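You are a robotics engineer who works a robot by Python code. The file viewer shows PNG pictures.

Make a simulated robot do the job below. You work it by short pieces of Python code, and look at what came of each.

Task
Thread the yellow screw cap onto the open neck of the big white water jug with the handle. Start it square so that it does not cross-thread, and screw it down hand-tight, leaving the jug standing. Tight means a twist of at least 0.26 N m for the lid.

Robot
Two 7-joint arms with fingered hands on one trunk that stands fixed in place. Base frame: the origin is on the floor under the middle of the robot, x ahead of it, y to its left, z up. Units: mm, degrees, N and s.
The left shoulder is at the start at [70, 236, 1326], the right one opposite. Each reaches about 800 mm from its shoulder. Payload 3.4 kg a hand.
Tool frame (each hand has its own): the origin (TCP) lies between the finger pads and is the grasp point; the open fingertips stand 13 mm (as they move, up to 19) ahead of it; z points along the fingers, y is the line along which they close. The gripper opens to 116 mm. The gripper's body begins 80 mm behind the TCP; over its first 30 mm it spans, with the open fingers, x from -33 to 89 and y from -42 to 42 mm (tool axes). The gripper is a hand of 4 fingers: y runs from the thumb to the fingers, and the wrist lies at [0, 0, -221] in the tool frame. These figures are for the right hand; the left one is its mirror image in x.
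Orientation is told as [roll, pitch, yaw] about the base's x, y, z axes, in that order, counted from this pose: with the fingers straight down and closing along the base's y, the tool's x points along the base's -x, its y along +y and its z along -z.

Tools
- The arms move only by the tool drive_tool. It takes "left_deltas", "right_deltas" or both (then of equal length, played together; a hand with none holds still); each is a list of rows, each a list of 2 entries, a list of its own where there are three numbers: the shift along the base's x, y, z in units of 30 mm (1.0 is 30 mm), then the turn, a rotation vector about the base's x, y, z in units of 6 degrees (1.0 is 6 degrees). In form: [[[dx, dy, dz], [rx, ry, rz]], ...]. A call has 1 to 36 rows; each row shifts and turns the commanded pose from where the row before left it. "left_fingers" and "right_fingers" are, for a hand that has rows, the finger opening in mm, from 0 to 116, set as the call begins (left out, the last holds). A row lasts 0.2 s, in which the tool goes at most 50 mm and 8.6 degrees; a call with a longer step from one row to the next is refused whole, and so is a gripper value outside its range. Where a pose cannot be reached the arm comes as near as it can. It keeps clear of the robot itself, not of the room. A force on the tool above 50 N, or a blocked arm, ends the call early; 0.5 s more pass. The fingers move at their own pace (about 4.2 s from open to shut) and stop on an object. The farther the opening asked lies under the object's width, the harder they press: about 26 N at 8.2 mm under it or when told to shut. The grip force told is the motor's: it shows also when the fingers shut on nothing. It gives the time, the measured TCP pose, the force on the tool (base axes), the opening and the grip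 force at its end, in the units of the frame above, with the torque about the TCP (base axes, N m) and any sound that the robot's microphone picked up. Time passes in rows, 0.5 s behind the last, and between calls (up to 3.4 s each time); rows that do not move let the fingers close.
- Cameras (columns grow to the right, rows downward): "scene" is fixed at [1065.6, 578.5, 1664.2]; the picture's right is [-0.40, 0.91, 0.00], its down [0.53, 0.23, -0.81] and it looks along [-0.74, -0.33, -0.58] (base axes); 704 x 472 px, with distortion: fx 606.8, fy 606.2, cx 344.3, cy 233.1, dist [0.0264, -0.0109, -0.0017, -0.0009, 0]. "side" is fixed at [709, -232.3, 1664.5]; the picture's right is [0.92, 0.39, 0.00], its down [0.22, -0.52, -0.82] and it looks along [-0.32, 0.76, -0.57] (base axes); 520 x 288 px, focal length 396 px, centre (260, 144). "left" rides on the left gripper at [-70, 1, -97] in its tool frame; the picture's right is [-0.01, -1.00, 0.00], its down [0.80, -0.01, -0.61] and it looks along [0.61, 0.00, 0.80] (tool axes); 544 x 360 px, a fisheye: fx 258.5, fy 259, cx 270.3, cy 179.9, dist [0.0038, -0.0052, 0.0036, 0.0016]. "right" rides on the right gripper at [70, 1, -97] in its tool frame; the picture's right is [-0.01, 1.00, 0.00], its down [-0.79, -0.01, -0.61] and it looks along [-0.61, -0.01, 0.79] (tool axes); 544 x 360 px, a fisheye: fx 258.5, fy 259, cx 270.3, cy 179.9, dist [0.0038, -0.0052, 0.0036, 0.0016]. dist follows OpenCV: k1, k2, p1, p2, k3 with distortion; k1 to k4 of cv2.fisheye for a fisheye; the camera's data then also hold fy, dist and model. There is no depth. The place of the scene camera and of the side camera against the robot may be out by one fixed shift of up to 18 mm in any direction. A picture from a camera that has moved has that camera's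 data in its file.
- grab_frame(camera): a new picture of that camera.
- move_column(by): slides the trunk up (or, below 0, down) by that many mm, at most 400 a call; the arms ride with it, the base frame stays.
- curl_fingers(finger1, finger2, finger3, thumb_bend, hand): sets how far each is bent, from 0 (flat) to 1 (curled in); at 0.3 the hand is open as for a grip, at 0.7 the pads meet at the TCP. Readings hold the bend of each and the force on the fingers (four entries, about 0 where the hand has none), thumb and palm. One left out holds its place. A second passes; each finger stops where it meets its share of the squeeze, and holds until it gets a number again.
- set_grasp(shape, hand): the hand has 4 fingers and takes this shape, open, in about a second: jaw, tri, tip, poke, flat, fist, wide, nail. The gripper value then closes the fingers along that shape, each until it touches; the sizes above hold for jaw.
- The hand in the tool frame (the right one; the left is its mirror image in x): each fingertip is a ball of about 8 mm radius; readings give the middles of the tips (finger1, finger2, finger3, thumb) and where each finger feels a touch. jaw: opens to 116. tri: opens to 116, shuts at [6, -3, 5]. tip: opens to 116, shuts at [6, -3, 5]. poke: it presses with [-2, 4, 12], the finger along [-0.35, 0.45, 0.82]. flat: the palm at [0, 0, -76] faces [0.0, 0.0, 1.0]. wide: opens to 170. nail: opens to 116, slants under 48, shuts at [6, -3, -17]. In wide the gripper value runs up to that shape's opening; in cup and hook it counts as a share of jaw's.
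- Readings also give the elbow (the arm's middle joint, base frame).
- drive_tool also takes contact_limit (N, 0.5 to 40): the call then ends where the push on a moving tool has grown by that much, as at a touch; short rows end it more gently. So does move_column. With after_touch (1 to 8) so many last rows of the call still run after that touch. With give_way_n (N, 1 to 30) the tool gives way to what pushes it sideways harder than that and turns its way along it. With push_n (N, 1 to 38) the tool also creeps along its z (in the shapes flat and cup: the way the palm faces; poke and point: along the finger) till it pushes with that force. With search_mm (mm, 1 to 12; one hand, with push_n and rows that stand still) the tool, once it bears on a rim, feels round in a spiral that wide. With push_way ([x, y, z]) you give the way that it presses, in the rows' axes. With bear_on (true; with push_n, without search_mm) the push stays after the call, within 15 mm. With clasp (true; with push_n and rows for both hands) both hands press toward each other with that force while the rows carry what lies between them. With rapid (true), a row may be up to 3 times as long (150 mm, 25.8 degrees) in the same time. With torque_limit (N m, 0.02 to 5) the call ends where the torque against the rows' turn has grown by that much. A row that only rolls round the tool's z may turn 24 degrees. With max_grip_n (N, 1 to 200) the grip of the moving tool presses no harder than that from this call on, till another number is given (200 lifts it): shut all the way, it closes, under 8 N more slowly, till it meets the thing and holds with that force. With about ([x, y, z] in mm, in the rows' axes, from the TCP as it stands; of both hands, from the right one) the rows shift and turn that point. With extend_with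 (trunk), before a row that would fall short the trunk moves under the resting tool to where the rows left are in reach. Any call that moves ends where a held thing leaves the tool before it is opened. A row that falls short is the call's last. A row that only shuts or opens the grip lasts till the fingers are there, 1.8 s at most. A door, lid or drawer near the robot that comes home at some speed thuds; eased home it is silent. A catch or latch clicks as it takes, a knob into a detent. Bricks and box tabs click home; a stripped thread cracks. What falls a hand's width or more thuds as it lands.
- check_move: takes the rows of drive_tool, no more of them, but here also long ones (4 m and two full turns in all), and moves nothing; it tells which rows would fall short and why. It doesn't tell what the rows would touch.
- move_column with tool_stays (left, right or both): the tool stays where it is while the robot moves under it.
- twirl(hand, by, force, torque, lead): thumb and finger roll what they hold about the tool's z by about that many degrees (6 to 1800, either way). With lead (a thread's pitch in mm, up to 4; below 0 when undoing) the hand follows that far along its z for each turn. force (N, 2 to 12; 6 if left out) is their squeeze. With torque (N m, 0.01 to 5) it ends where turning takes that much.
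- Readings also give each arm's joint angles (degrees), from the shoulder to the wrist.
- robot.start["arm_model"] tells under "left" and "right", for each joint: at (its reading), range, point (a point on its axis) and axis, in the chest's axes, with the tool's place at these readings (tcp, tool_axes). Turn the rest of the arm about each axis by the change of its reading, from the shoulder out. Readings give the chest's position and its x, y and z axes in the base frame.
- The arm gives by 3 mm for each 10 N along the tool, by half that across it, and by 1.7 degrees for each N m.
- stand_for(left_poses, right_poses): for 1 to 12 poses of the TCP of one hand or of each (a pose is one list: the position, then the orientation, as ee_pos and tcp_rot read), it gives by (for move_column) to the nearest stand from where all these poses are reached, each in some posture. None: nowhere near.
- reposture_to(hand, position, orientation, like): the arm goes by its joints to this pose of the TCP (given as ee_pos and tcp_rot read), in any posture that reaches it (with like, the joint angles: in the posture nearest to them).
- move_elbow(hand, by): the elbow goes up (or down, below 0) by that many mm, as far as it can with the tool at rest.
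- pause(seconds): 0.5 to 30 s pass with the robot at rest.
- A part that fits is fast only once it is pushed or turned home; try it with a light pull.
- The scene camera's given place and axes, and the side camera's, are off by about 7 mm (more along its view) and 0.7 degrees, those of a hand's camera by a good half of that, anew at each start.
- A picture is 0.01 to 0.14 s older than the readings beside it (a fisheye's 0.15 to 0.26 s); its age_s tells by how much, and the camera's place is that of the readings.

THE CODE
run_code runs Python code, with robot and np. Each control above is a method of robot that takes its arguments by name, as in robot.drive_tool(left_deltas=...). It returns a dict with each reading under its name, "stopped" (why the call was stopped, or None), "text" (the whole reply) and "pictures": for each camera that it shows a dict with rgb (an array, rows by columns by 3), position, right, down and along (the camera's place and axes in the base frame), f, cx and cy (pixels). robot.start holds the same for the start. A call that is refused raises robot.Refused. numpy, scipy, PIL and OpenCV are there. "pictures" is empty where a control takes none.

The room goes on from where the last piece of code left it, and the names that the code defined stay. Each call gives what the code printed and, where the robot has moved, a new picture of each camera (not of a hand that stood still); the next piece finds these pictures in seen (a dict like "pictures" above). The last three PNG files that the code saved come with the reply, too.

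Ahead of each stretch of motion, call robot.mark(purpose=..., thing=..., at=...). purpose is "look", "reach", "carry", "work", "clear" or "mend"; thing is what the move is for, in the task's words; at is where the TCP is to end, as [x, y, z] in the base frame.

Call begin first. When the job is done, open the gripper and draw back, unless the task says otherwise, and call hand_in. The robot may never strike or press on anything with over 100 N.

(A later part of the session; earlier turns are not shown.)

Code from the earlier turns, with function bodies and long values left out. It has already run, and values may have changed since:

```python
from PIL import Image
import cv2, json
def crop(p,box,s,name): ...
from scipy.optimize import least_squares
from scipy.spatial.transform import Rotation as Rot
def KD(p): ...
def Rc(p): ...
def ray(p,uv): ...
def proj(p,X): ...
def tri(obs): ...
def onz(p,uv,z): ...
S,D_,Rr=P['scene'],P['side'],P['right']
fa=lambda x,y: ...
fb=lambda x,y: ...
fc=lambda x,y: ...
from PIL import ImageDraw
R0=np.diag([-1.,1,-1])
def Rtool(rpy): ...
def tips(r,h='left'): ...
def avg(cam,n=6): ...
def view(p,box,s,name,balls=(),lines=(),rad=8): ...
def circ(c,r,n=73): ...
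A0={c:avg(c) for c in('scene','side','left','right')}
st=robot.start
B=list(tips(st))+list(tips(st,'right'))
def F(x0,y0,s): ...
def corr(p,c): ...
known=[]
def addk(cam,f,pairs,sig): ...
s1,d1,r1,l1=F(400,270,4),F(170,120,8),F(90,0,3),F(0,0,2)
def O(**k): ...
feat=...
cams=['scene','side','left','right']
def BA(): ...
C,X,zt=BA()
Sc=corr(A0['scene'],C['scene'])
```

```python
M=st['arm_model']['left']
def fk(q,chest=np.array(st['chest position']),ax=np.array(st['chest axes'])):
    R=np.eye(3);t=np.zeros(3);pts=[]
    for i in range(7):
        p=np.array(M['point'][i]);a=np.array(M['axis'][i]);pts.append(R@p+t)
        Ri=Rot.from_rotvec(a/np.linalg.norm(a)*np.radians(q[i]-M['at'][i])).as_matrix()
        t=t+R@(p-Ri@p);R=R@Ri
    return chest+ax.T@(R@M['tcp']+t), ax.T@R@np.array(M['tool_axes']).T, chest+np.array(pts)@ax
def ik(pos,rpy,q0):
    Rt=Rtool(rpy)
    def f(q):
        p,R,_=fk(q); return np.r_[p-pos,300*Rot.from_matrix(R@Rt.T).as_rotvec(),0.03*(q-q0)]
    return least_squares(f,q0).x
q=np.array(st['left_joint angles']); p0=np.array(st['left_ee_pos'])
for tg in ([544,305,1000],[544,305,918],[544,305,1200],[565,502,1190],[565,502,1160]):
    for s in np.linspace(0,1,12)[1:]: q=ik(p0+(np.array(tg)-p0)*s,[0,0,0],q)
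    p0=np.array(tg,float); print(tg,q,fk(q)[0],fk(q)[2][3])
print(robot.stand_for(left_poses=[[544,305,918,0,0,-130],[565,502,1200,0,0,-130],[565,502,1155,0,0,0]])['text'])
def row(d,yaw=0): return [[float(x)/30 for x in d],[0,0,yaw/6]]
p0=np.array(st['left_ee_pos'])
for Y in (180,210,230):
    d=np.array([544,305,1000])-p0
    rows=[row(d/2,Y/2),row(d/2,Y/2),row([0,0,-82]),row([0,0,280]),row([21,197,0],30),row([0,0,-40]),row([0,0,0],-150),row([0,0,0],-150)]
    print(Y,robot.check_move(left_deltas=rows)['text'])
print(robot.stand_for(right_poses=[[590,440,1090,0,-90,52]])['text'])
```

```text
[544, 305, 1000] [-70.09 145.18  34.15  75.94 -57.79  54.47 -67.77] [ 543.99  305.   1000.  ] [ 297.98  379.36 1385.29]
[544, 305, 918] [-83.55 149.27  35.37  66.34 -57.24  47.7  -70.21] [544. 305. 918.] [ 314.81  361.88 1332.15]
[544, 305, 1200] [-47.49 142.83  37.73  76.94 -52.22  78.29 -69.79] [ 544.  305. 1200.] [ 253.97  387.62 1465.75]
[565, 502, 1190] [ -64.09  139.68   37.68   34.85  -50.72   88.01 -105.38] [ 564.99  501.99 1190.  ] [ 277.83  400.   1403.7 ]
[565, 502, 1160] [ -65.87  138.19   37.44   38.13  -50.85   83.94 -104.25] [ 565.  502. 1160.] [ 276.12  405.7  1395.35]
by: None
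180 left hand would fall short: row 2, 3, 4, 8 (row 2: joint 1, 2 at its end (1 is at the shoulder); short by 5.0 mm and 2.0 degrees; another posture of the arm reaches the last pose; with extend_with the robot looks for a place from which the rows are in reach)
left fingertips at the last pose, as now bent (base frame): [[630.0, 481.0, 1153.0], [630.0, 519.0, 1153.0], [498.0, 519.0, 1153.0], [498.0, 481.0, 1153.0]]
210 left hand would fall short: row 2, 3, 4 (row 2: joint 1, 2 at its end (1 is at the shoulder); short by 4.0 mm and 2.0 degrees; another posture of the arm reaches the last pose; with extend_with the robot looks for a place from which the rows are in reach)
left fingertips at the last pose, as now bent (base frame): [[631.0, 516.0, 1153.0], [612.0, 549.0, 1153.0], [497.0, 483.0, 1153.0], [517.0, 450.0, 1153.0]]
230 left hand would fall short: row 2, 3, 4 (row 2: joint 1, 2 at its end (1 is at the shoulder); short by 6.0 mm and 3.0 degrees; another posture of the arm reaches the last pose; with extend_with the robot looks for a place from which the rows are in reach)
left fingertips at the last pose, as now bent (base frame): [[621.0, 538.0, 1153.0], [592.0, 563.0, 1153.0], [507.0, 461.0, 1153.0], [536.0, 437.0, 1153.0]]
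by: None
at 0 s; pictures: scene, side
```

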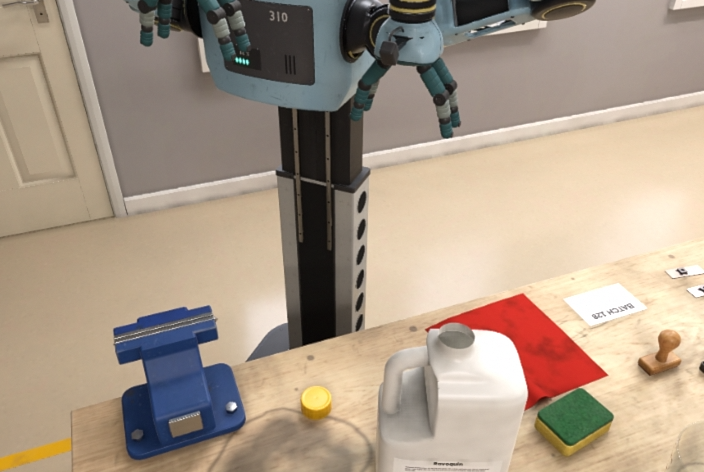

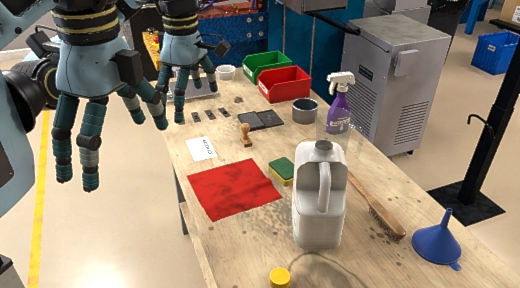

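```python
for ps in ([544,305,918,0,0,-130],[565,502,1200,0,0,-130],[565,502,1180,0,0,-100],[565,502,1155,0,0,0],[555,492,1155,0,0,0],[540,480,1155,0,0,0]):
    print(ps,robot.stand_for(left_poses=[ps])['text'])
lo,hi=np.array(M['range']).T
def swivel(pts):
    s,e,w=pts[1],pts[3],pts[5];u=(w-s)/np.linalg.norm(w-s);v=e-s-u*((e-s)@u)
    out=np.cross([0,0,1],u);out/=np.linalg.norm(out);up=np.cross(u,out)
    return np.degrees(np.arctan2(v@up,v@out))
def iks(pos,rpy,sw,q0,dz=0):
    Rt=Rtool(rpy);ch=np.array(st['chest position'])+[0,0,dz]
    def f(q):
        p,R,pts=fk(q,ch); return np.r_[p-pos,300*Rot.from_matrix(R@Rt.T).as_rotvec(),swivel(pts)-sw]
    s=least_squares(f,q0);return s.x,s.cost
print('now',swivel(fk(st['left_joint angles'])[2]))
for tg in ([326,346,1299],[520,290,1100],[544,305,1000],[544,305,918],[544,305,1200],[565,502,1190],[565,502,1155]):
    for sw in (0,25,50,70):
        q,c=iks(np.array(tg),[0,0,0],sw,np.array([90,40,-80,70,-70,80,-60.]));print(tg,sw,q.round(0),round(c,2),fk(q)[2][3].round(0))
```

```text
[544, 305, 918, 0, 0, -130] by: -200.0
[565, 502, 1200, 0, 0, -130] by: None
[565, 502, 1180, 0, 0, -100] by: None
[565, 502, 1155, 0, 0, 0] by: None
[555, 492, 1155, 0, 0, 0] by: 0.0
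[540, 480, 1155, 0, 0, 0] by: 0.0
now 7.515339804789467
[326, 346, 1299] 0 [ 187.   76. -155.  120.  -60.  109.  -53.] 0.0 [  86.  498. 1410.]
[326, 346, 1299] 25 [ 199.   54. -178.  120.  -48.   92.  -65.] 0.0 [  43.  456. 1491.]
[326, 346, 1299] 50 [ 198.   31. -188.  120.  -33.   78.  -80.] 0.0 [  26.  381. 1558.]
[326, 346, 1299] 70 [ 194.   13. -195.  120.  -17.   71.  -96.] 0.0 [  32.  307. 1591.]
[520, 290, 1100] 0 [ 89.  54. -90.  89. -91.  89. -55.] 0.0 [ 255.  440. 1325.]
[520, 290, 1100] 25 [ 116.   48. -128.   89.  -71.   73.  -58.] 0.0 [ 258.  423. 1401.]
[520, 290, 1100] 50 [ 131.   33. -155.   89.  -49.   59.  -67.] 0.0 [ 264.  376. 1463.]
[520, 290, 1100] 70 [ 136.   19. -171.   89.  -26.   50.  -80.] 0.0 [ 271.  323. 1495.]
[544, 305, 1000] 0 [ 76.  48. -87.  76. -97.  80. -62.] 0.0 [ 268.  421. 1279.]
[544, 305, 1000] 25 [  98.   44. -123.   76.  -77.   65.  -63.] 0.0 [ 284.  409. 1342.]
[544, 305, 1000] 50 [ 112.   32. -151.   76.  -53.   52.  -70.] 0.0 [ 301.  370. 1394.]
[544, 305, 1000] 70 [ 117.   20. -168.   76.  -28.   45.  -82.] 0.0 [ 314.  325. 1420.]
[544, 305, 918] 0 [  66.   43.  -86.   66. -102.   72.  -65.] 0.0 [ 273.  400. 1240.]
[544, 305, 918] 25 [  84.   39. -119.   66.  -80.   59.  -65.] 0.0 [ 295.  391. 1292.]
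[544, 305, 918] 50 [  97.   30. -147.   66.  -55.   47.  -71.] 0.0 [ 316.  359. 1335.]
[544, 305, 918] 70 [ 102.   19. -165.   66.  -30.   40.  -82.] 0.0 [ 331.  320. 1357.]
[544, 305, 1200] 0 [103.  49. -92.  77. -83.  99. -61.] 0.0 [ 267.  423. 1371.]
[544, 305, 1200] 25 [ 125.   43. -127.   77.  -63.   85.  -66.] 0.0 [ 257.  407. 1436.]
[544, 305, 1200] 50 [ 138.   30. -154.   77.  -41.   73.  -75.] 0.0 [ 253.  364. 1489.]
[544, 305, 1200] 70 [ 142.   18. -171.   77.  -21.   67.  -86.] 0.0 [ 254.  317. 1516.]
[565, 502, 1190] 0 [ 102.   46.  -96.   35.  -87.   98. -102.] 0.0 [ 277.  414. 1367.]
[565, 502, 1190] 25 [ 112.   43. -127.   35.  -64.   91. -103.] 0.0 [ 276.  407. 1392.]
[565, 502, 1190] 50 [ 118.   37. -155.   35.  -39.   86. -108.] 0.0 [ 281.  392. 1412.]
[565, 502, 1190] 70 [ 120.   31. -175.   35.  -20.   83. -113.] 0.0 [ 288.  376. 1422.]
[565, 502, 1155] 0 [  97.   48.  -94.   39.  -88.   95. -100.] 0.0 [ 272.  422. 1351.]
[565, 502, 1155] 25 [ 109.   45. -126.   39.  -65.   87. -102.] 0.0 [ 273.  415. 1379.]
[565, 502, 1155] 50 [ 116.   39. -154.   39.  -40.   81. -106.] 0.0 [ 280.  398. 1403.]
[565, 502, 1155] 70 [ 119.   32. -174.   39.  -20.   78. -112.] 0.0 [ 288.  380. 1414.]
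at 0 s; pictures: scene, side
```

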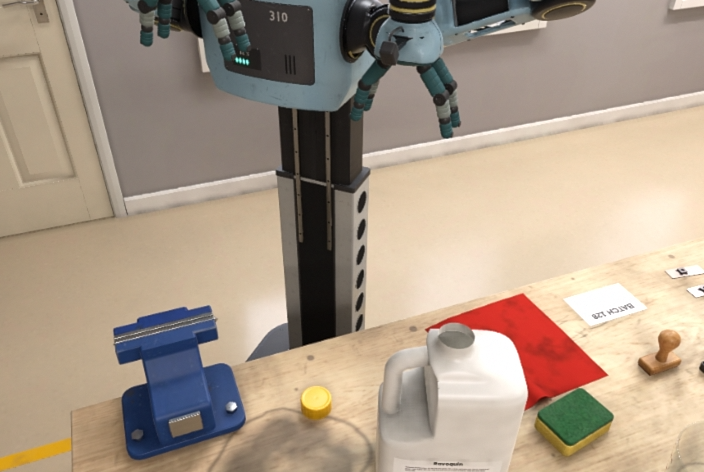

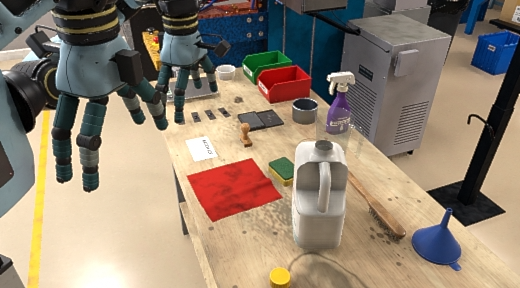

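```python
Dc=corr(A0['side'],C['side']);Rcc=corr(A0['right'],C['right'])
n1=tri([(Rcc,fc(662,370)),(Dc,fb(278,420))])[0];n2=tri([(Sc,fa(617,585)),(Dc,fb(572,425))])[0]
jl,jr=onz(Dc,fb(290,765),zt),onz(Dc,fb(540,765),zt)
print(n1,n2,jl,jr)
q0=np.array(st['left_joint angles'])
for tg in ([535,295,1040],[520,290,1100]):
    q1,c=iks(np.array(tg),[0,0,0],12,np.array([90,40,-80,70,-70,80,-60.]));q1[6]+=210;print(q1)
    for s in np.linspace(0,1,11):
        p,R,pts=fk(q0+(q1-q0)*s);print(round(s,1),p.round(0),R[:,2],'cam',(p+R@[-89,0,-97]).round(0),'elbow',pts[3].round(0),'wrist',pts[5].round(0))
```

```text
[ 522.02  458.97 1040.98] [ 627.42  503.37 1041.54] [550.35 416.37 896.93] [644.97 457.28 896.93]
[  93.52   49.39 -106.96   82.09  -85.66   76.18  151.81]
0.0 [ 324.  343. 1302.] [-0.  0. -1.] cam [ 413.  344. 1399.] elbow [  71.  489. 1436.] wrist [ 324.  343. 1523.]
0.1 [ 344.  361. 1280.] [ 0.03 -0.13 -0.99] cam [ 421.  414. 1373.] elbow [  70.  501. 1404.] wrist [ 338.  391. 1499.]
0.2 [ 365.  370. 1252.] [ 0.05 -0.25 -0.97] cam [ 416.  462. 1331.] elbow [  76.  507. 1373.] wrist [ 355.  425. 1466.]
0.3 [ 388.  370. 1219.] [ 0.05 -0.33 -0.94] cam [ 406.  483. 1283.] elbow [  91.  510. 1345.] wrist [ 376.  444. 1428.]
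0.4 [ 411.  359. 1185.] [ 0.04 -0.39 -0.92] cam [ 397.  479. 1239.] elbow [ 111.  508. 1322.] wrist [ 402.  446. 1388.]
0.5 [ 434.  341. 1151.] [ 0.02 -0.42 -0.91] cam [ 391.  453. 1205.] elbow [ 136.  502. 1304.] wrist [ 430.  434. 1352.]
0.6 [ 455.  320. 1119.] [-0.01 -0.41 -0.91] cam [ 390.  415. 1183.] elbow [ 164.  492. 1295.] wrist [ 457.  411. 1321.]
0.7 [ 474.  299. 1090.] [-0.04 -0.37 -0.93] cam [ 396.  369. 1170.] elbow [ 194.  479. 1293.] wrist [ 482.  380. 1296.]
0.8 [ 492.  285. 1065.] [-0.05 -0.28 -0.96] cam [ 408.  322. 1160.] elbow [ 222.  464. 1299.] wrist [ 503.  348. 1278.]
0.9 [ 512.  283. 1047.] [-0.04 -0.16 -0.99] cam [ 429.  280. 1150.] elbow [ 248.  446. 1312.] wrist [ 521.  318. 1266.]
1.0 [ 535.  295. 1040.] [ 0. -0. -1.] cam [ 458.  250. 1137.] elbow [ 269.  426. 1332.] wrist [ 535.  295. 1261.]
[ 103.5    52.29 -109.63   88.73  -81.5    81.39  154.37]
0.0 [ 324.  343. 1302.] [-0.  0. -1.] cam [ 413.  344. 1399.] elbow [  71.  489. 1436.] wrist [ 324.  343. 1523.]
0.1 [ 340.  360. 1282.] [ 0.02 -0.13 -0.99] cam [ 417.  411. 1376.] elbow [  68.  500. 1405.] wrist [ 334.  387. 1502.]
0.2 [ 358.  367. 1258.] [ 0.04 -0.24 -0.97] cam [ 410.  457. 1338.] elbow [  74.  507. 1376.] wrist [ 349.  419. 1473.]
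0.3 [ 378.  364. 1231.] [ 0.05 -0.32 -0.95] cam [ 399.  476. 1296.] elbow [  87.  510. 1349.] wrist [ 368.  435. 1440.]
0.4 [ 400.  351. 1203.] [ 0.03 -0.38 -0.92] cam [ 389.  470. 1259.] elbow [ 107.  509. 1328.] wrist [ 392.  436. 1408.]
0.5 [ 421.  332. 1177.] [ 0.01 -0.41 -0.91] cam [ 382.  445. 1232.] elbow [ 132.  504. 1313.] wrist [ 419.  423. 1379.]
0.6 [ 442.  310. 1153.] [-0.02 -0.4  -0.91] cam [ 381.  408. 1217.] elbow [ 160.  495. 1307.] wrist [ 446.  400. 1356.]
0.7 [ 461.  290. 1132.] [-0.04 -0.36 -0.93] cam [ 385.  363. 1211.] elbow [ 189.  484. 1309.] wrist [ 470.  370. 1338.]
0.8 [ 479.  277. 1115.] [-0.05 -0.28 -0.96] cam [ 396.  317. 1209.] elbow [ 215.  470. 1320.] wrist [ 490.  338. 1327.]
0.9 [ 498.  276. 1103.] [-0.04 -0.15 -0.99] cam [ 415.  275. 1204.] elbow [ 238.  454. 1338.] wrist [ 507.  310. 1321.]
1.0 [ 520.  290. 1100.] [ 0. -0. -1.] cam [ 443.  245. 1197.] elbow [ 256.  436. 1363.] wrist [ 520.  290. 1321.]
at 0 s; pictures: none, as the robot has not moved
```

```python
def show(r):
    print('stopped',r['stopped'],'t',r['t'])
    for k in ('ee_pos','tcp_rot','contact_force','wrist_torque','opening','finger_force','finger forces','fingertips','joint angles'): print(' ',k,r.get('left_'+k))
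robot.mark(purpose='reach',thing='yellow screw cap',at=[538,298,1030])
r=robot.reposture_to(hand='left',position=[538,298,1030],orientation=[0,0,-148],like=[92,48,-107,80,-86,75,152])
print(r['text'])
```

```text
t: 4.1
left_ee_pos: [537.9, 298.2, 1029.6]
left_tcp_rot: [0.1, -0.1, -148.0]
left_contact_force: [-1.1, 0.5, -0.7]
left_wrist_torque: [0.02, -0.02, 0.03]
left_opening: 115.8
left_finger_force: 0.0
left_shape: jaw
left_bend: [0.3, 0.3, 0.3, 0.3]
left_finger forces: [0.0, 0.0, 0.0, 0.0, 0.0, 0.1]
left_fingertips: [[-18.9, 65.2, 5.6], [19.4, 65.5, 5.0], [19.3, -65.6, 4.6], [-18.8, -65.9, 5.5]]
left_joint angles: [91.3, 49.7, -104.8, 81.7, -87.2, 76.4, 153.6]
left_elbow: [267.2, 426.3, 1320.1]
right_ee_pos: [406.7, 67.0, 1390.1]
right_tcp_rot: [-0.2, 0.1, 0.1]
right_contact_force: [0.2, -0.1, -0.3]
right_wrist_torque: [0.01, 0.01, 0.0]
right_opening: 115.9
right_finger_force: 0.1
right_shape: jaw
right_bend: [0.3, 0.3, 0.3, 0.3]
right_finger forces: [0.0, 0.0, 0.0, 0.1, 0.0, 0.0]
right_fingertips: [[18.6, 65.3, 5.4], [-18.6, 66.4, 5.0], [-18.4, -65.9, 5.0], [19.4, -65.8, 5.0]]
right_joint angles: [121.4, -5.0, -74.7, 58.2, 112.5, -115.3, -17.4]
right_elbow: [293.5, -185.6, 1474.4]
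trunk travel left (down, up): [-833.0, 107.0]
chest position: [4.3, 1.9, 1325.8]
chest axes: [[1.0, 0.0, -0.003], [0.0, 1.0, -0.0014], [0.003, 0.0014, 1.0]]
at 4 s; pictures: scene, left, side
```

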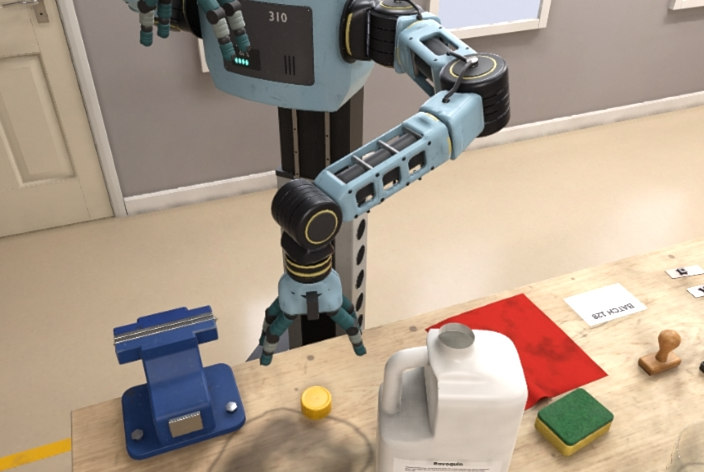

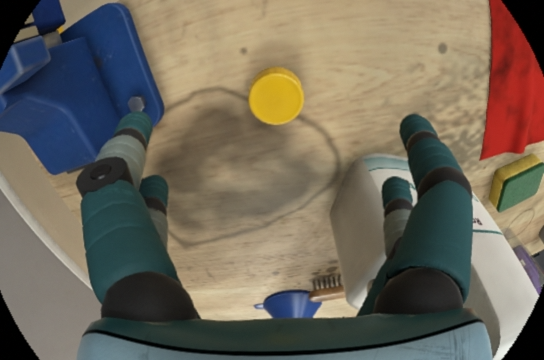

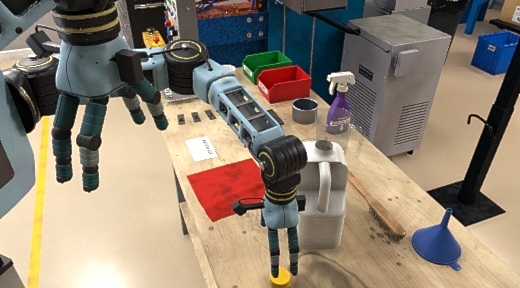

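```python
A1={c:avg(c) for c in('scene','side','left')};r1s=r
L1=corr(A1['left'],C['left'])
view(L1,(200,0,544,180),4,'a.png',lines=[circ(X['cap'],22.5)]+[circ(X[k],2) for k in('s3','s5','cD','s2','s4')])
view(corr(A1['scene'],C['scene']),(240,290,400,430),6,'b.png',tips(r))
view(corr(A1['side'],C['side']),(250,220,330,288),10,'c.png',tips(r))
```

```text
at 4 s; pictures: a.png, b.png, c.png
```

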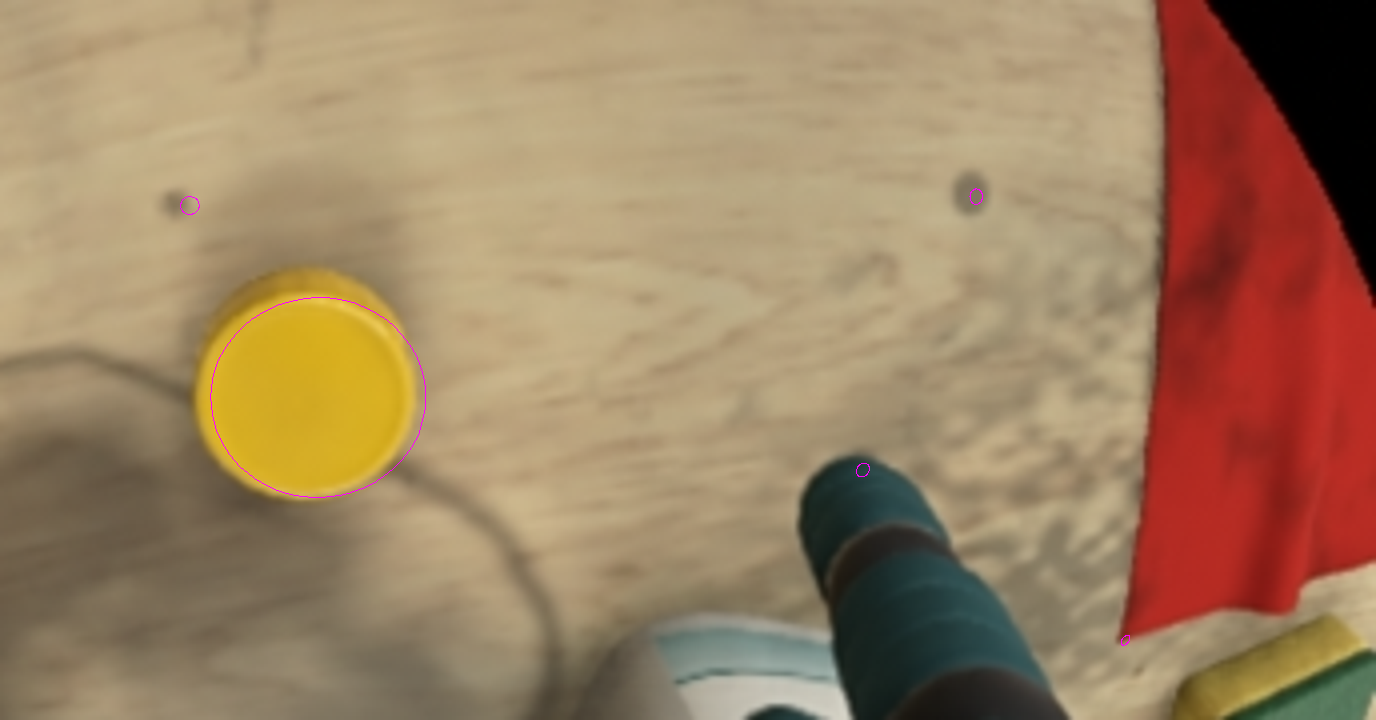

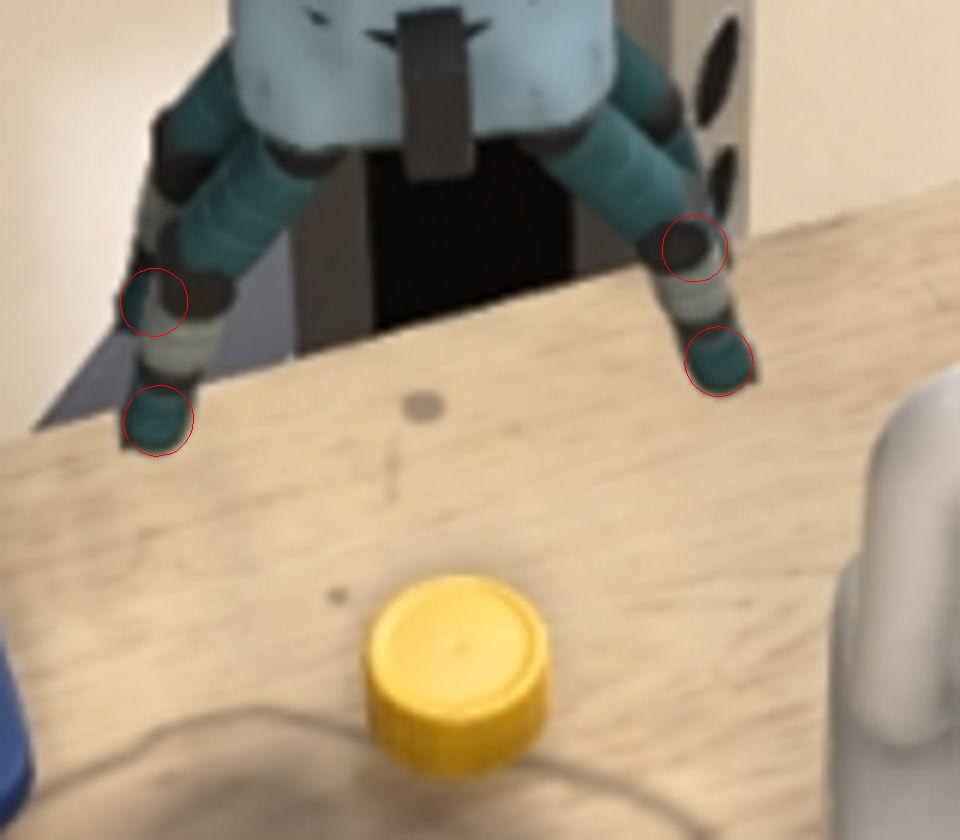

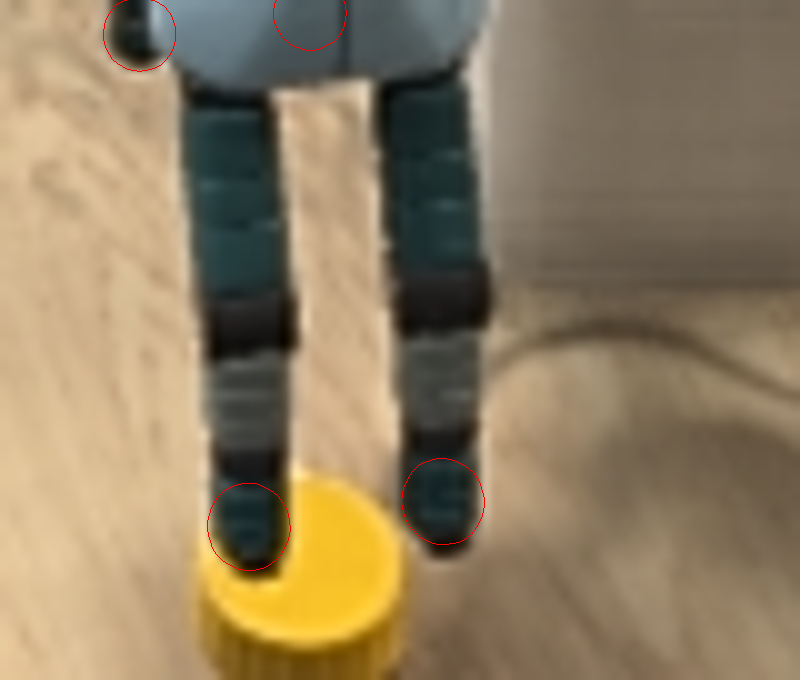

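```python
f=F(200,0,4)
for n,u in dict(cap=(307,396),s5=(176,203),s3=(970,193),cD=(1122,644)).items(): feat[n][1].append(('left',A1['left'],f(*u)))
def addk2(cam,p,T,f,pairs,sig):
    U=proj(corr(p,C[cam]),T)
    for a,b in pairs:
        i=np.argmin(np.linalg.norm(U-f(*a),axis=1)); known.append((cam,p,T[i],f(*b),sig))
addk2('scene',A1['scene'],tips(r),F(240,290,6),[((158,421),(156,418)),((719,361),(720,360))],0.8)
addk2('side',A1['side'],tips(r),F(250,220,10),[((249,527),(249,528)),((443,501),(441,505))],0.8)
C,X,zt=BA()
print(onz(corr(A1['left'],C['left']),f(307,396),X['cap'][2]))
d=np.array([*X['cap'][:2],zt+24])-r['left_ee_pos']
print(d,robot.check_move(left_deltas=[row(d),row([0,0,280]),row([21,197,0],45),row([0,0,-40]),row([0,0,0],-160),row([0,0,0],-160)])['text'])
```

```text
rms 5.265367765711308 table 897.6304747404351 1.6290599937431745
{'scene': array([ 3.45, 10.39, -6.7 ,  0.25,  0.09,  0.16]), 'side': array([10.99, -0.67,  2.43,  0.13, -0.16,  0.24]), 'left': array([-2.63,  2.96,  4.04,  0.15,  0.21, -0.14]), 'right': array([ 4.64,  2.19, -0.77,  0.3 ,  0.44,  0.25])}
cap [543.7  303.19 919.24] [0.67 0.72 1.49]
neck [ 565.68  502.09 1153.5 ] [1.2  1.11 1.23]
[543.77 302.91 919.24]
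[   5.8     4.99 -107.97] every row is in reach
left fingertips at the last pose, as now bent (base frame): [[632.0, 513.0, 1157.0], [615.0, 547.0, 1157.0], [497.0, 487.0, 1157.0], [515.0, 453.0, 1157.0]]
at 4 s; pictures: scene, side
```

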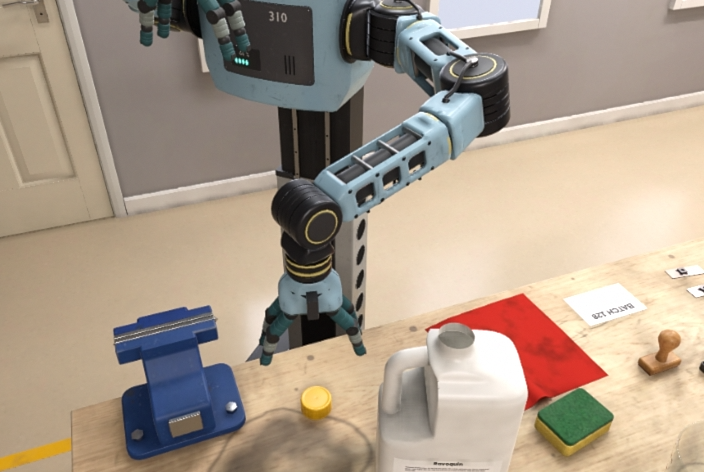

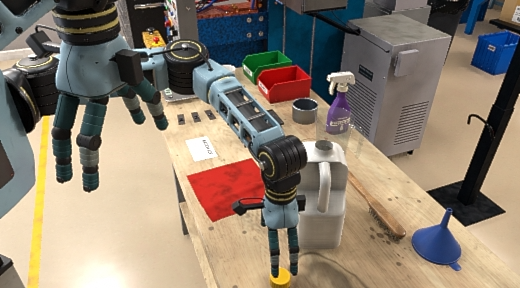

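```python
feat['s2'][1].append(feat['s3'][1].pop())
C,X,zt=BA()
def ease(n):
    t=np.linspace(0,1,n+1); return np.diff(3*t**2-2*t**3)
tg=np.array([*X['cap'][:2],zt+24]); assert np.linalg.norm(tg-[543.7,303.2,921.6])<3
d=tg-r['left_ee_pos']
robot.mark(purpose='reach',thing='yellow screw cap',at=tg.round(1).tolist())
r=robot.drive_tool(left_deltas=[row(d*e) for e in ease(10)],left_fingers=56);show(r)
```

```text
rms 0.4398658810697946 table 897.5936696708476 1.589314249478194
{'scene': array([ 3.52,  9.85, -6.7 ,  0.28,  0.1 ,  0.15]), 'side': array([10.75, -0.85,  2.21,  0.14, -0.19,  0.26]), 'left': array([-2.72,  3.09,  3.47,  0.11,  0.15, -0.08]), 'right': array([ 4.58,  2.14, -0.72,  0.32,  0.42,  0.22])}
cap [543.66 303.21 919.01] [0.69 0.71 1.46]
neck [ 565.89  502.11 1153.73] [1.19 1.1  1.21]
stopped None t 6.6
  ee_pos [543.4, 302.8, 922.8]
  tcp_rot [0.1, -0.1, -148.0]
  contact_force [-0.6, -0.7, -0.8]
  wrist_torque [0.01, 0.02, 0.01]
  opening 55.6
  finger_force 0.1
  finger forces [0.0, 0.0, 0.0, 0.0, 0.0, 0.1]
  fingertips [[-18.8, 34.7, 5.6], [19.8, 36.0, 4.4], [18.5, -35.9, 5.5], [-19.0, -35.4, 5.2]]
  joint angles [78.7, 42.7, -106.3, 68.9, -89.4, 64.6, 149.2]
at 7 s; pictures: scene, left, side
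```

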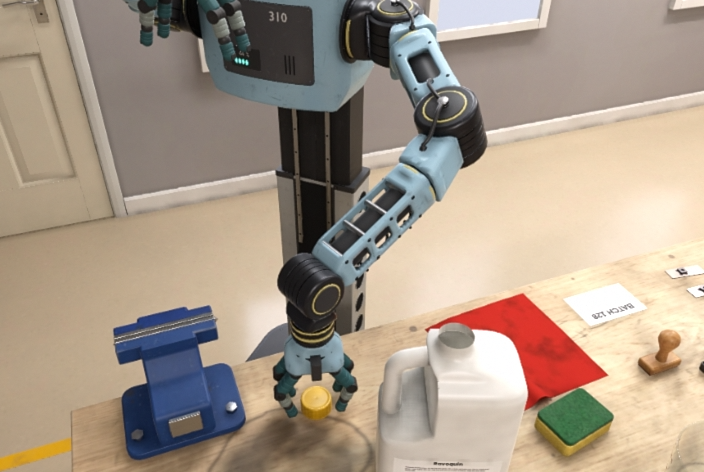

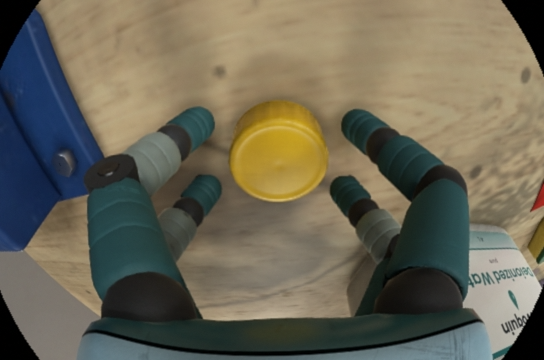

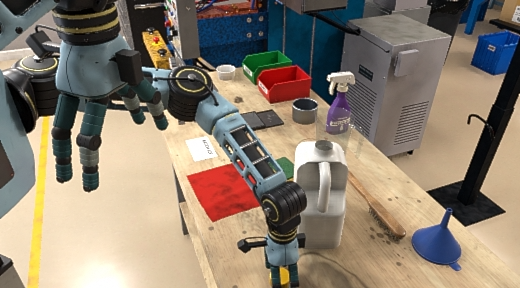

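```python
A2={c:avg(c) for c in('scene','left')};r2s=r
from scipy.spatial import ConvexHull
def yedge(p,box,s=4):
    im=cv2.resize(p['rgb'][box[1]:box[3],box[0]:box[2]].astype(np.float32),None,fx=s,fy=s,interpolation=cv2.INTER_CUBIC)
    sat=(im[...,0]-im[...,2])/(im[...,0]+1)
    m=((sat>0.55)&(im[...,0]>70)).astype(np.uint8)
    c=max(cv2.findContours(m,cv2.RETR_EXTERNAL,cv2.CHAIN_APPROX_NONE)[0],key=cv2.contourArea)[:,0].astype(float)
    return ((c+.5)/s-.5+box[:2])[::6]
def sdist(U,E):
    eq=ConvexHull(U).equations; return (E@eq[:,:2].T+eq[:,2]).max(1)
def capm(c,R,h): return np.r_[circ(c,R-1.5),circ(np.array(c)-[0,0,1.5],R),circ(np.array(c)-[0,0,h],R)]
L1=corr(A1['left'],C['left']);L2=corr(A2['left'],C['left']);Sc=corr(A0['scene'],C['scene'])
E=[(L1,yedge(L1,(240,55,315,135))),(L2,yedge(L2,(220,90,340,210))),(Sc,yedge(Sc,(295,380,340,425)))]
s=least_squares(lambda v:np.concatenate([sdist(proj(p,capm(v[:3],v[3],v[4])),e) for p,e in E]),[*X['cap'],23.5,22],loss='soft_l1');print(s.x,np.std(s.fun))
cv=s.x
view(L2,(170,50,390,230),5,'a.png',tips(r),lines=[circ(cv[:3]-[0,0,1.5],cv[3]),circ(cv[:3]-[0,0,cv[4]],cv[3]),circ(X['s5'],1.5)])
```

```text
[544.79 303.5  918.15  23.63  21.46] 2.2345707057710777
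at 7 s; pictures: a.png
```

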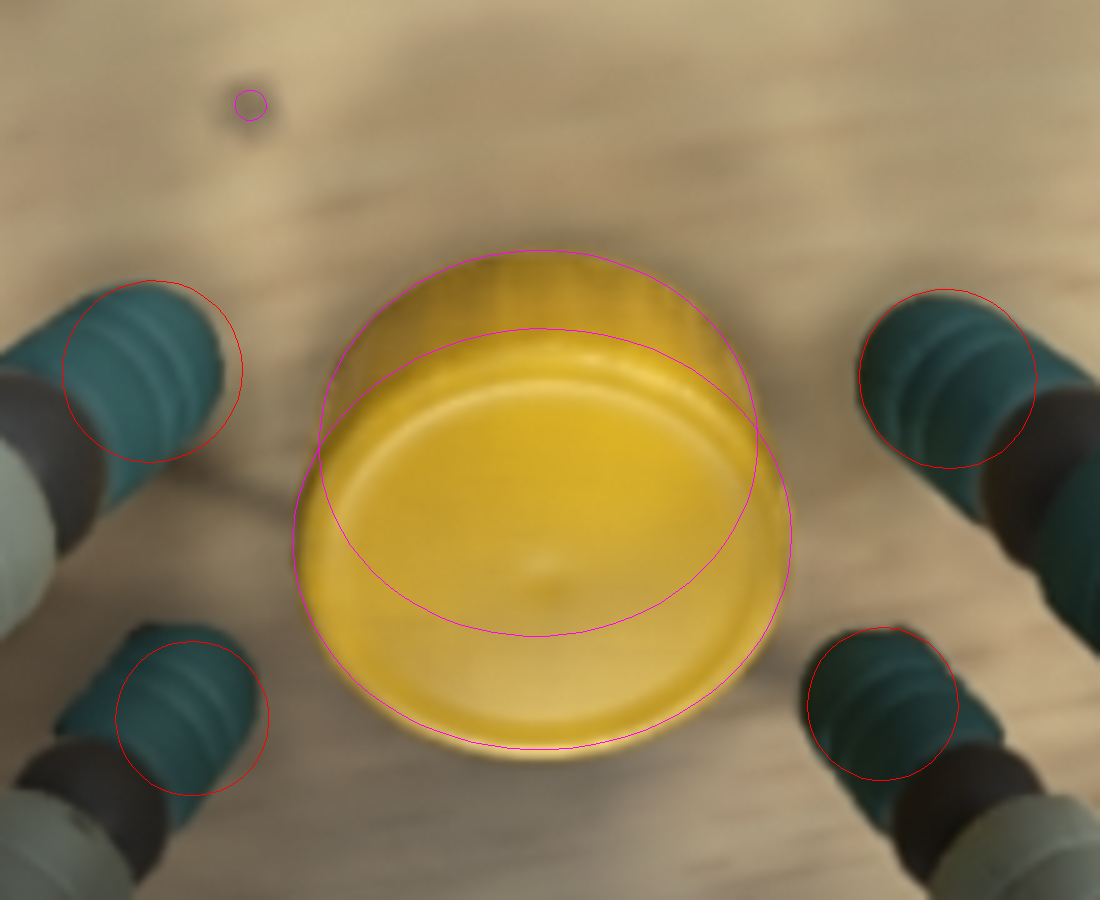

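```python
robot.mark(purpose='reach',thing='yellow screw cap',at=[544.4,303.4,914])
d=np.array([0.9,0.4,-8.])
r=robot.drive_tool(left_deltas=[row(d*e) for e in ease(2)],left_fingers=46);show(r)
assert r['stopped'] is None and abs(r['left_contact_force'][2])<3
r=robot.drive_tool(left_deltas=[row([0,0,0])],left_fingers=0,max_grip_n=18);show(r);print(r['text'][:900])
```

```text
stopped None t 7.5
  ee_pos [543.4, 303.9, 913.9]
  tcp_rot [0.1, -0.1, -148.0]
  contact_force [0.5, 0.5, 0.1]
  wrist_torque [-0.01, -0.02, 0.01]
  opening 45.1
  finger_force 0.2
  finger forces [0.1, 0.1, 0.1, 0.0, 0.0, 0.0]
  fingertips [[-19.3, 30.9, 5.0], [18.8, 30.8, 5.0], [19.3, -31.3, 5.2], [-18.3, -31.0, 5.0]]
  joint angles [77.7, 42.1, -106.3, 67.7, -89.4, 63.8, 148.8]
stopped None t 8.8
  ee_pos [543.5, 303.9, 913.8]
  tcp_rot [0.1, -0.1, -148.0]
  contact_force [-0.5, -0.1, 0.0]
  wrist_torque [0.03, 0.0, -0.01]
  opening 29.8
  finger_force 18.0
  finger forces [15.9, 17.1, 14.7, 0.0, 15.2, 0.1]
  fingertips [[-19.0, 22.1, 4.2], [20.0, 21.6, 4.2], [19.1, -21.8, 4.0], [-20.5, -19.3, 4.1]]
  joint angles [77.7, 42.1, -106.3, 67.7, -89.4, 63.8, 148.8]
t: 8.8
left_ee_pos: [543.5, 303.9, 913.8]
left_tcp_rot: [0.1, -0.1, -148.0]
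left_contact_force: [-0.5, -0.1, 0.0]
left_mean force: [-0.24, 0.04, 0.19]
left_wrist_torque: [0.03, 0.0, -0.01]
left_opening: 29.8
left_finger_force: 18.0
left_shape: jaw
left_bend: [0.61, 0.6, 0.6, 0.6]
left_finger forces: [15.9, 17.1, 14.7, 0.0, 15.2, 0.1]
left_fingertips: [[-19.0, 22.1, 4.2], [20.0, 21.6, 4.2], [19.1, -21.8, 4.0], [-20.5, -19.3, 4.1]]
left_touch: [[-15.1, 19.4, 4.0], [15.6, 19.0, 4.3], [14.8, -19.2, 3.7], [-15.8, -17.2, 3.6]]
left_joint angles: [77.7, 42.1, -106.3, 67.7, -89.4, 63.8, 148.8]
left_elbow: [283.9, 398.9, 1268.5]
right_ee_pos: [406.8, 67.2, 1390.0]
right_tcp_rot: [-0.2, 0.1, 0.1]
right_contact_force: [0.5, -0.2, 0.1]
right_mean force: [-0.09, -0.04, 0.01]
right_wrist_torque: [-0.01, 0.01, 0.01]
right_opening: 115.9
right_finger_force: 0.1
right_shape: jaw
right_bend: [0.3, 0.3, 0.
at 9 s; pictures: scene, left, side
```

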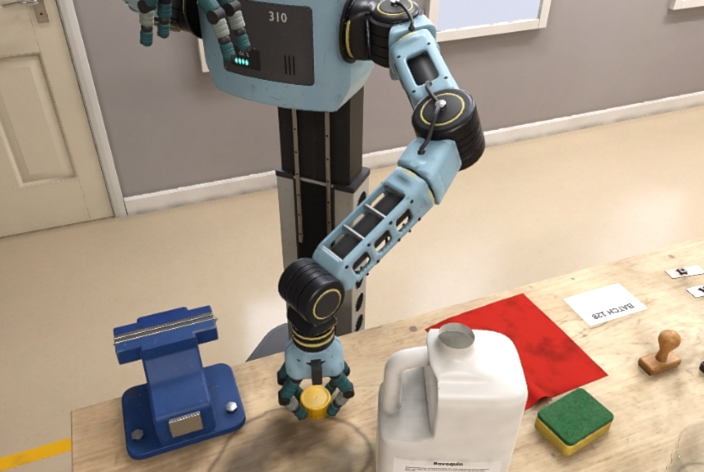

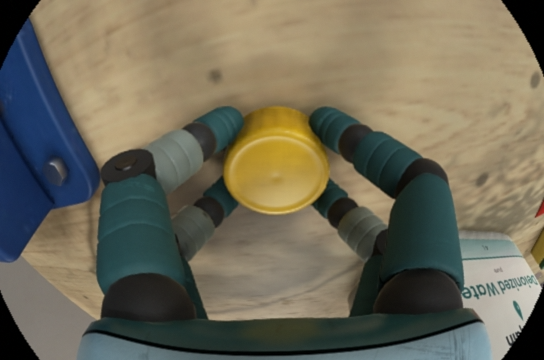

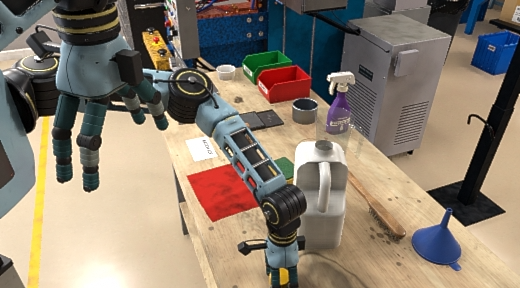

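```python
A3={'left':avg('left')};r3s=r
P0=np.array(r['left_ee_pos']);P3=np.array([565.9,502.1,1203]);P1=np.array([543,300,1190]);P2=np.array([545,320,1230])
t=np.linspace(0,1,400)[:,None];Bz=(1-t)**3*P0+3*t*(1-t)**2*P1+3*t*t*(1-t)*P2+t**3*P3
sl=np.r_[0,np.cumsum(np.linalg.norm(np.diff(Bz,axis=0),axis=1))];u=np.r_[0,np.cumsum(ease(20))]*sl[-1]
W=np.array([np.interp(u,sl,Bz[:,i]) for i in range(3)]).T
yw=50*(u/sl[-1])**2
rows=[row(a,b) for a,b in zip(np.diff(W,axis=0),np.diff(yw))]
ck=robot.check_move(left_deltas=rows)['text'];print(ck)
assert 'every row' in ck
robot.mark(purpose='carry',thing='yellow screw cap',at=P3.tolist())
r=robot.drive_tool(left_deltas=rows);show(r);print(r['chest position'])
```

```text
every row is in reach
left fingertips at the last pose, as now bent (base frame): [[586.0, 480.0, 1199.0], [592.0, 517.0, 1199.0], [548.0, 523.0, 1199.0], [545.0, 485.0, 1199.0]]
stopped None t 14.5
  ee_pos [567.1, 501.8, 1202.8]
  tcp_rot [0.0, 0.2, -97.8]
  contact_force [0.1, -0.4, -0.7]
  wrist_torque [-0.02, -0.02, -0.03]
  opening 29.8
  finger_force 17.6
  finger forces [16.8, 18.1, 17.9, 0.0, 17.0, 0.0]
  fingertips [[-19.0, 22.1, 4.2], [20.0, 21.6, 4.2], [19.1, -21.8, 4.0], [-19.4, -21.7, 4.0]]
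  joint angles [104.2, 45.6, -98.1, 34.7, -86.3, 99.1, 160.7]
[4.5, 2.4, 1328.4]
at 15 s; pictures: scene, left, side
```

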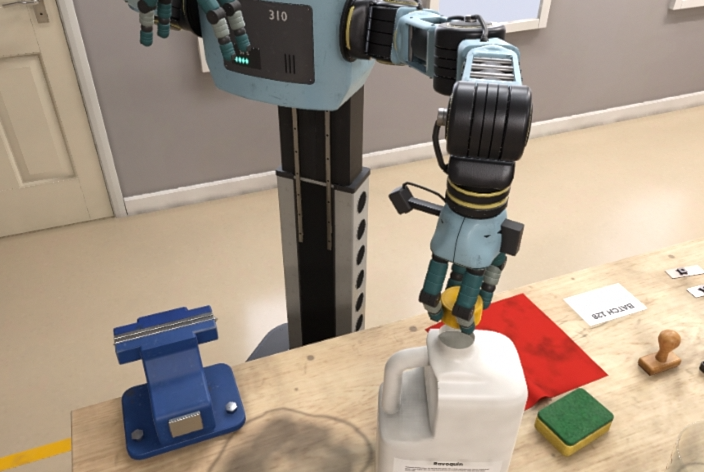

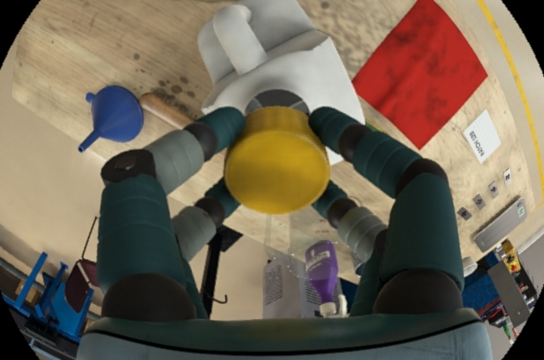

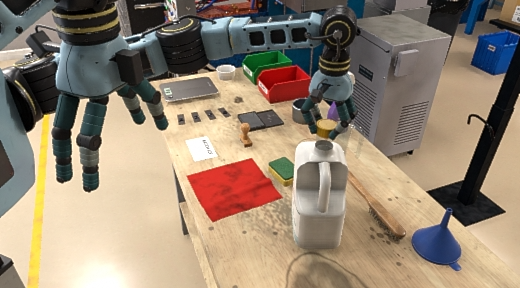

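```python
A4={c:avg(c) for c in('scene','side','left')};r4s=r
Rt=Rtool(r['left_tcp_rot']);cc=np.array(r['left_ee_pos'])+Rt@[0,0,-4.7]
ln=[circ(cc-[0,0,1.5],23.6),circ(cc-[0,0,21.5],23.6),circ(X['neck'],20.8)]
view(corr(A4['left'],C['left']),(200,70,360,230),6,'a.png',lines=ln)
i1=view(corr(A4['scene'],C['scene']),(420,275,500,365),9,'b.png',lines=ln)
i2=view(corr(A4['side'],C['side']),(305,112,345,162),16,'b.png',lines=ln)
im=Image.new('RGB',(i1.width+i2.width,i1.height));im.paste(i1,(0,0));im.paste(i2,(i1.width,0));im.save('b.png')
def pair(ps,box,s,name):
    ims=[Image.fromarray(p['rgb']).crop(box).resize(((box[2]-box[0])*s,(box[3]-box[1])*s),Image.BICUBIC) for p in ps]
    Image.fromarray(np.hstack([np.array(i) for i in ims])).save(name)
pair([A3['left'],A4['left']],(210,80,345,225),5,'c.png')
```

```text
at 15 s; pictures: a.png, b.png, c.png
```

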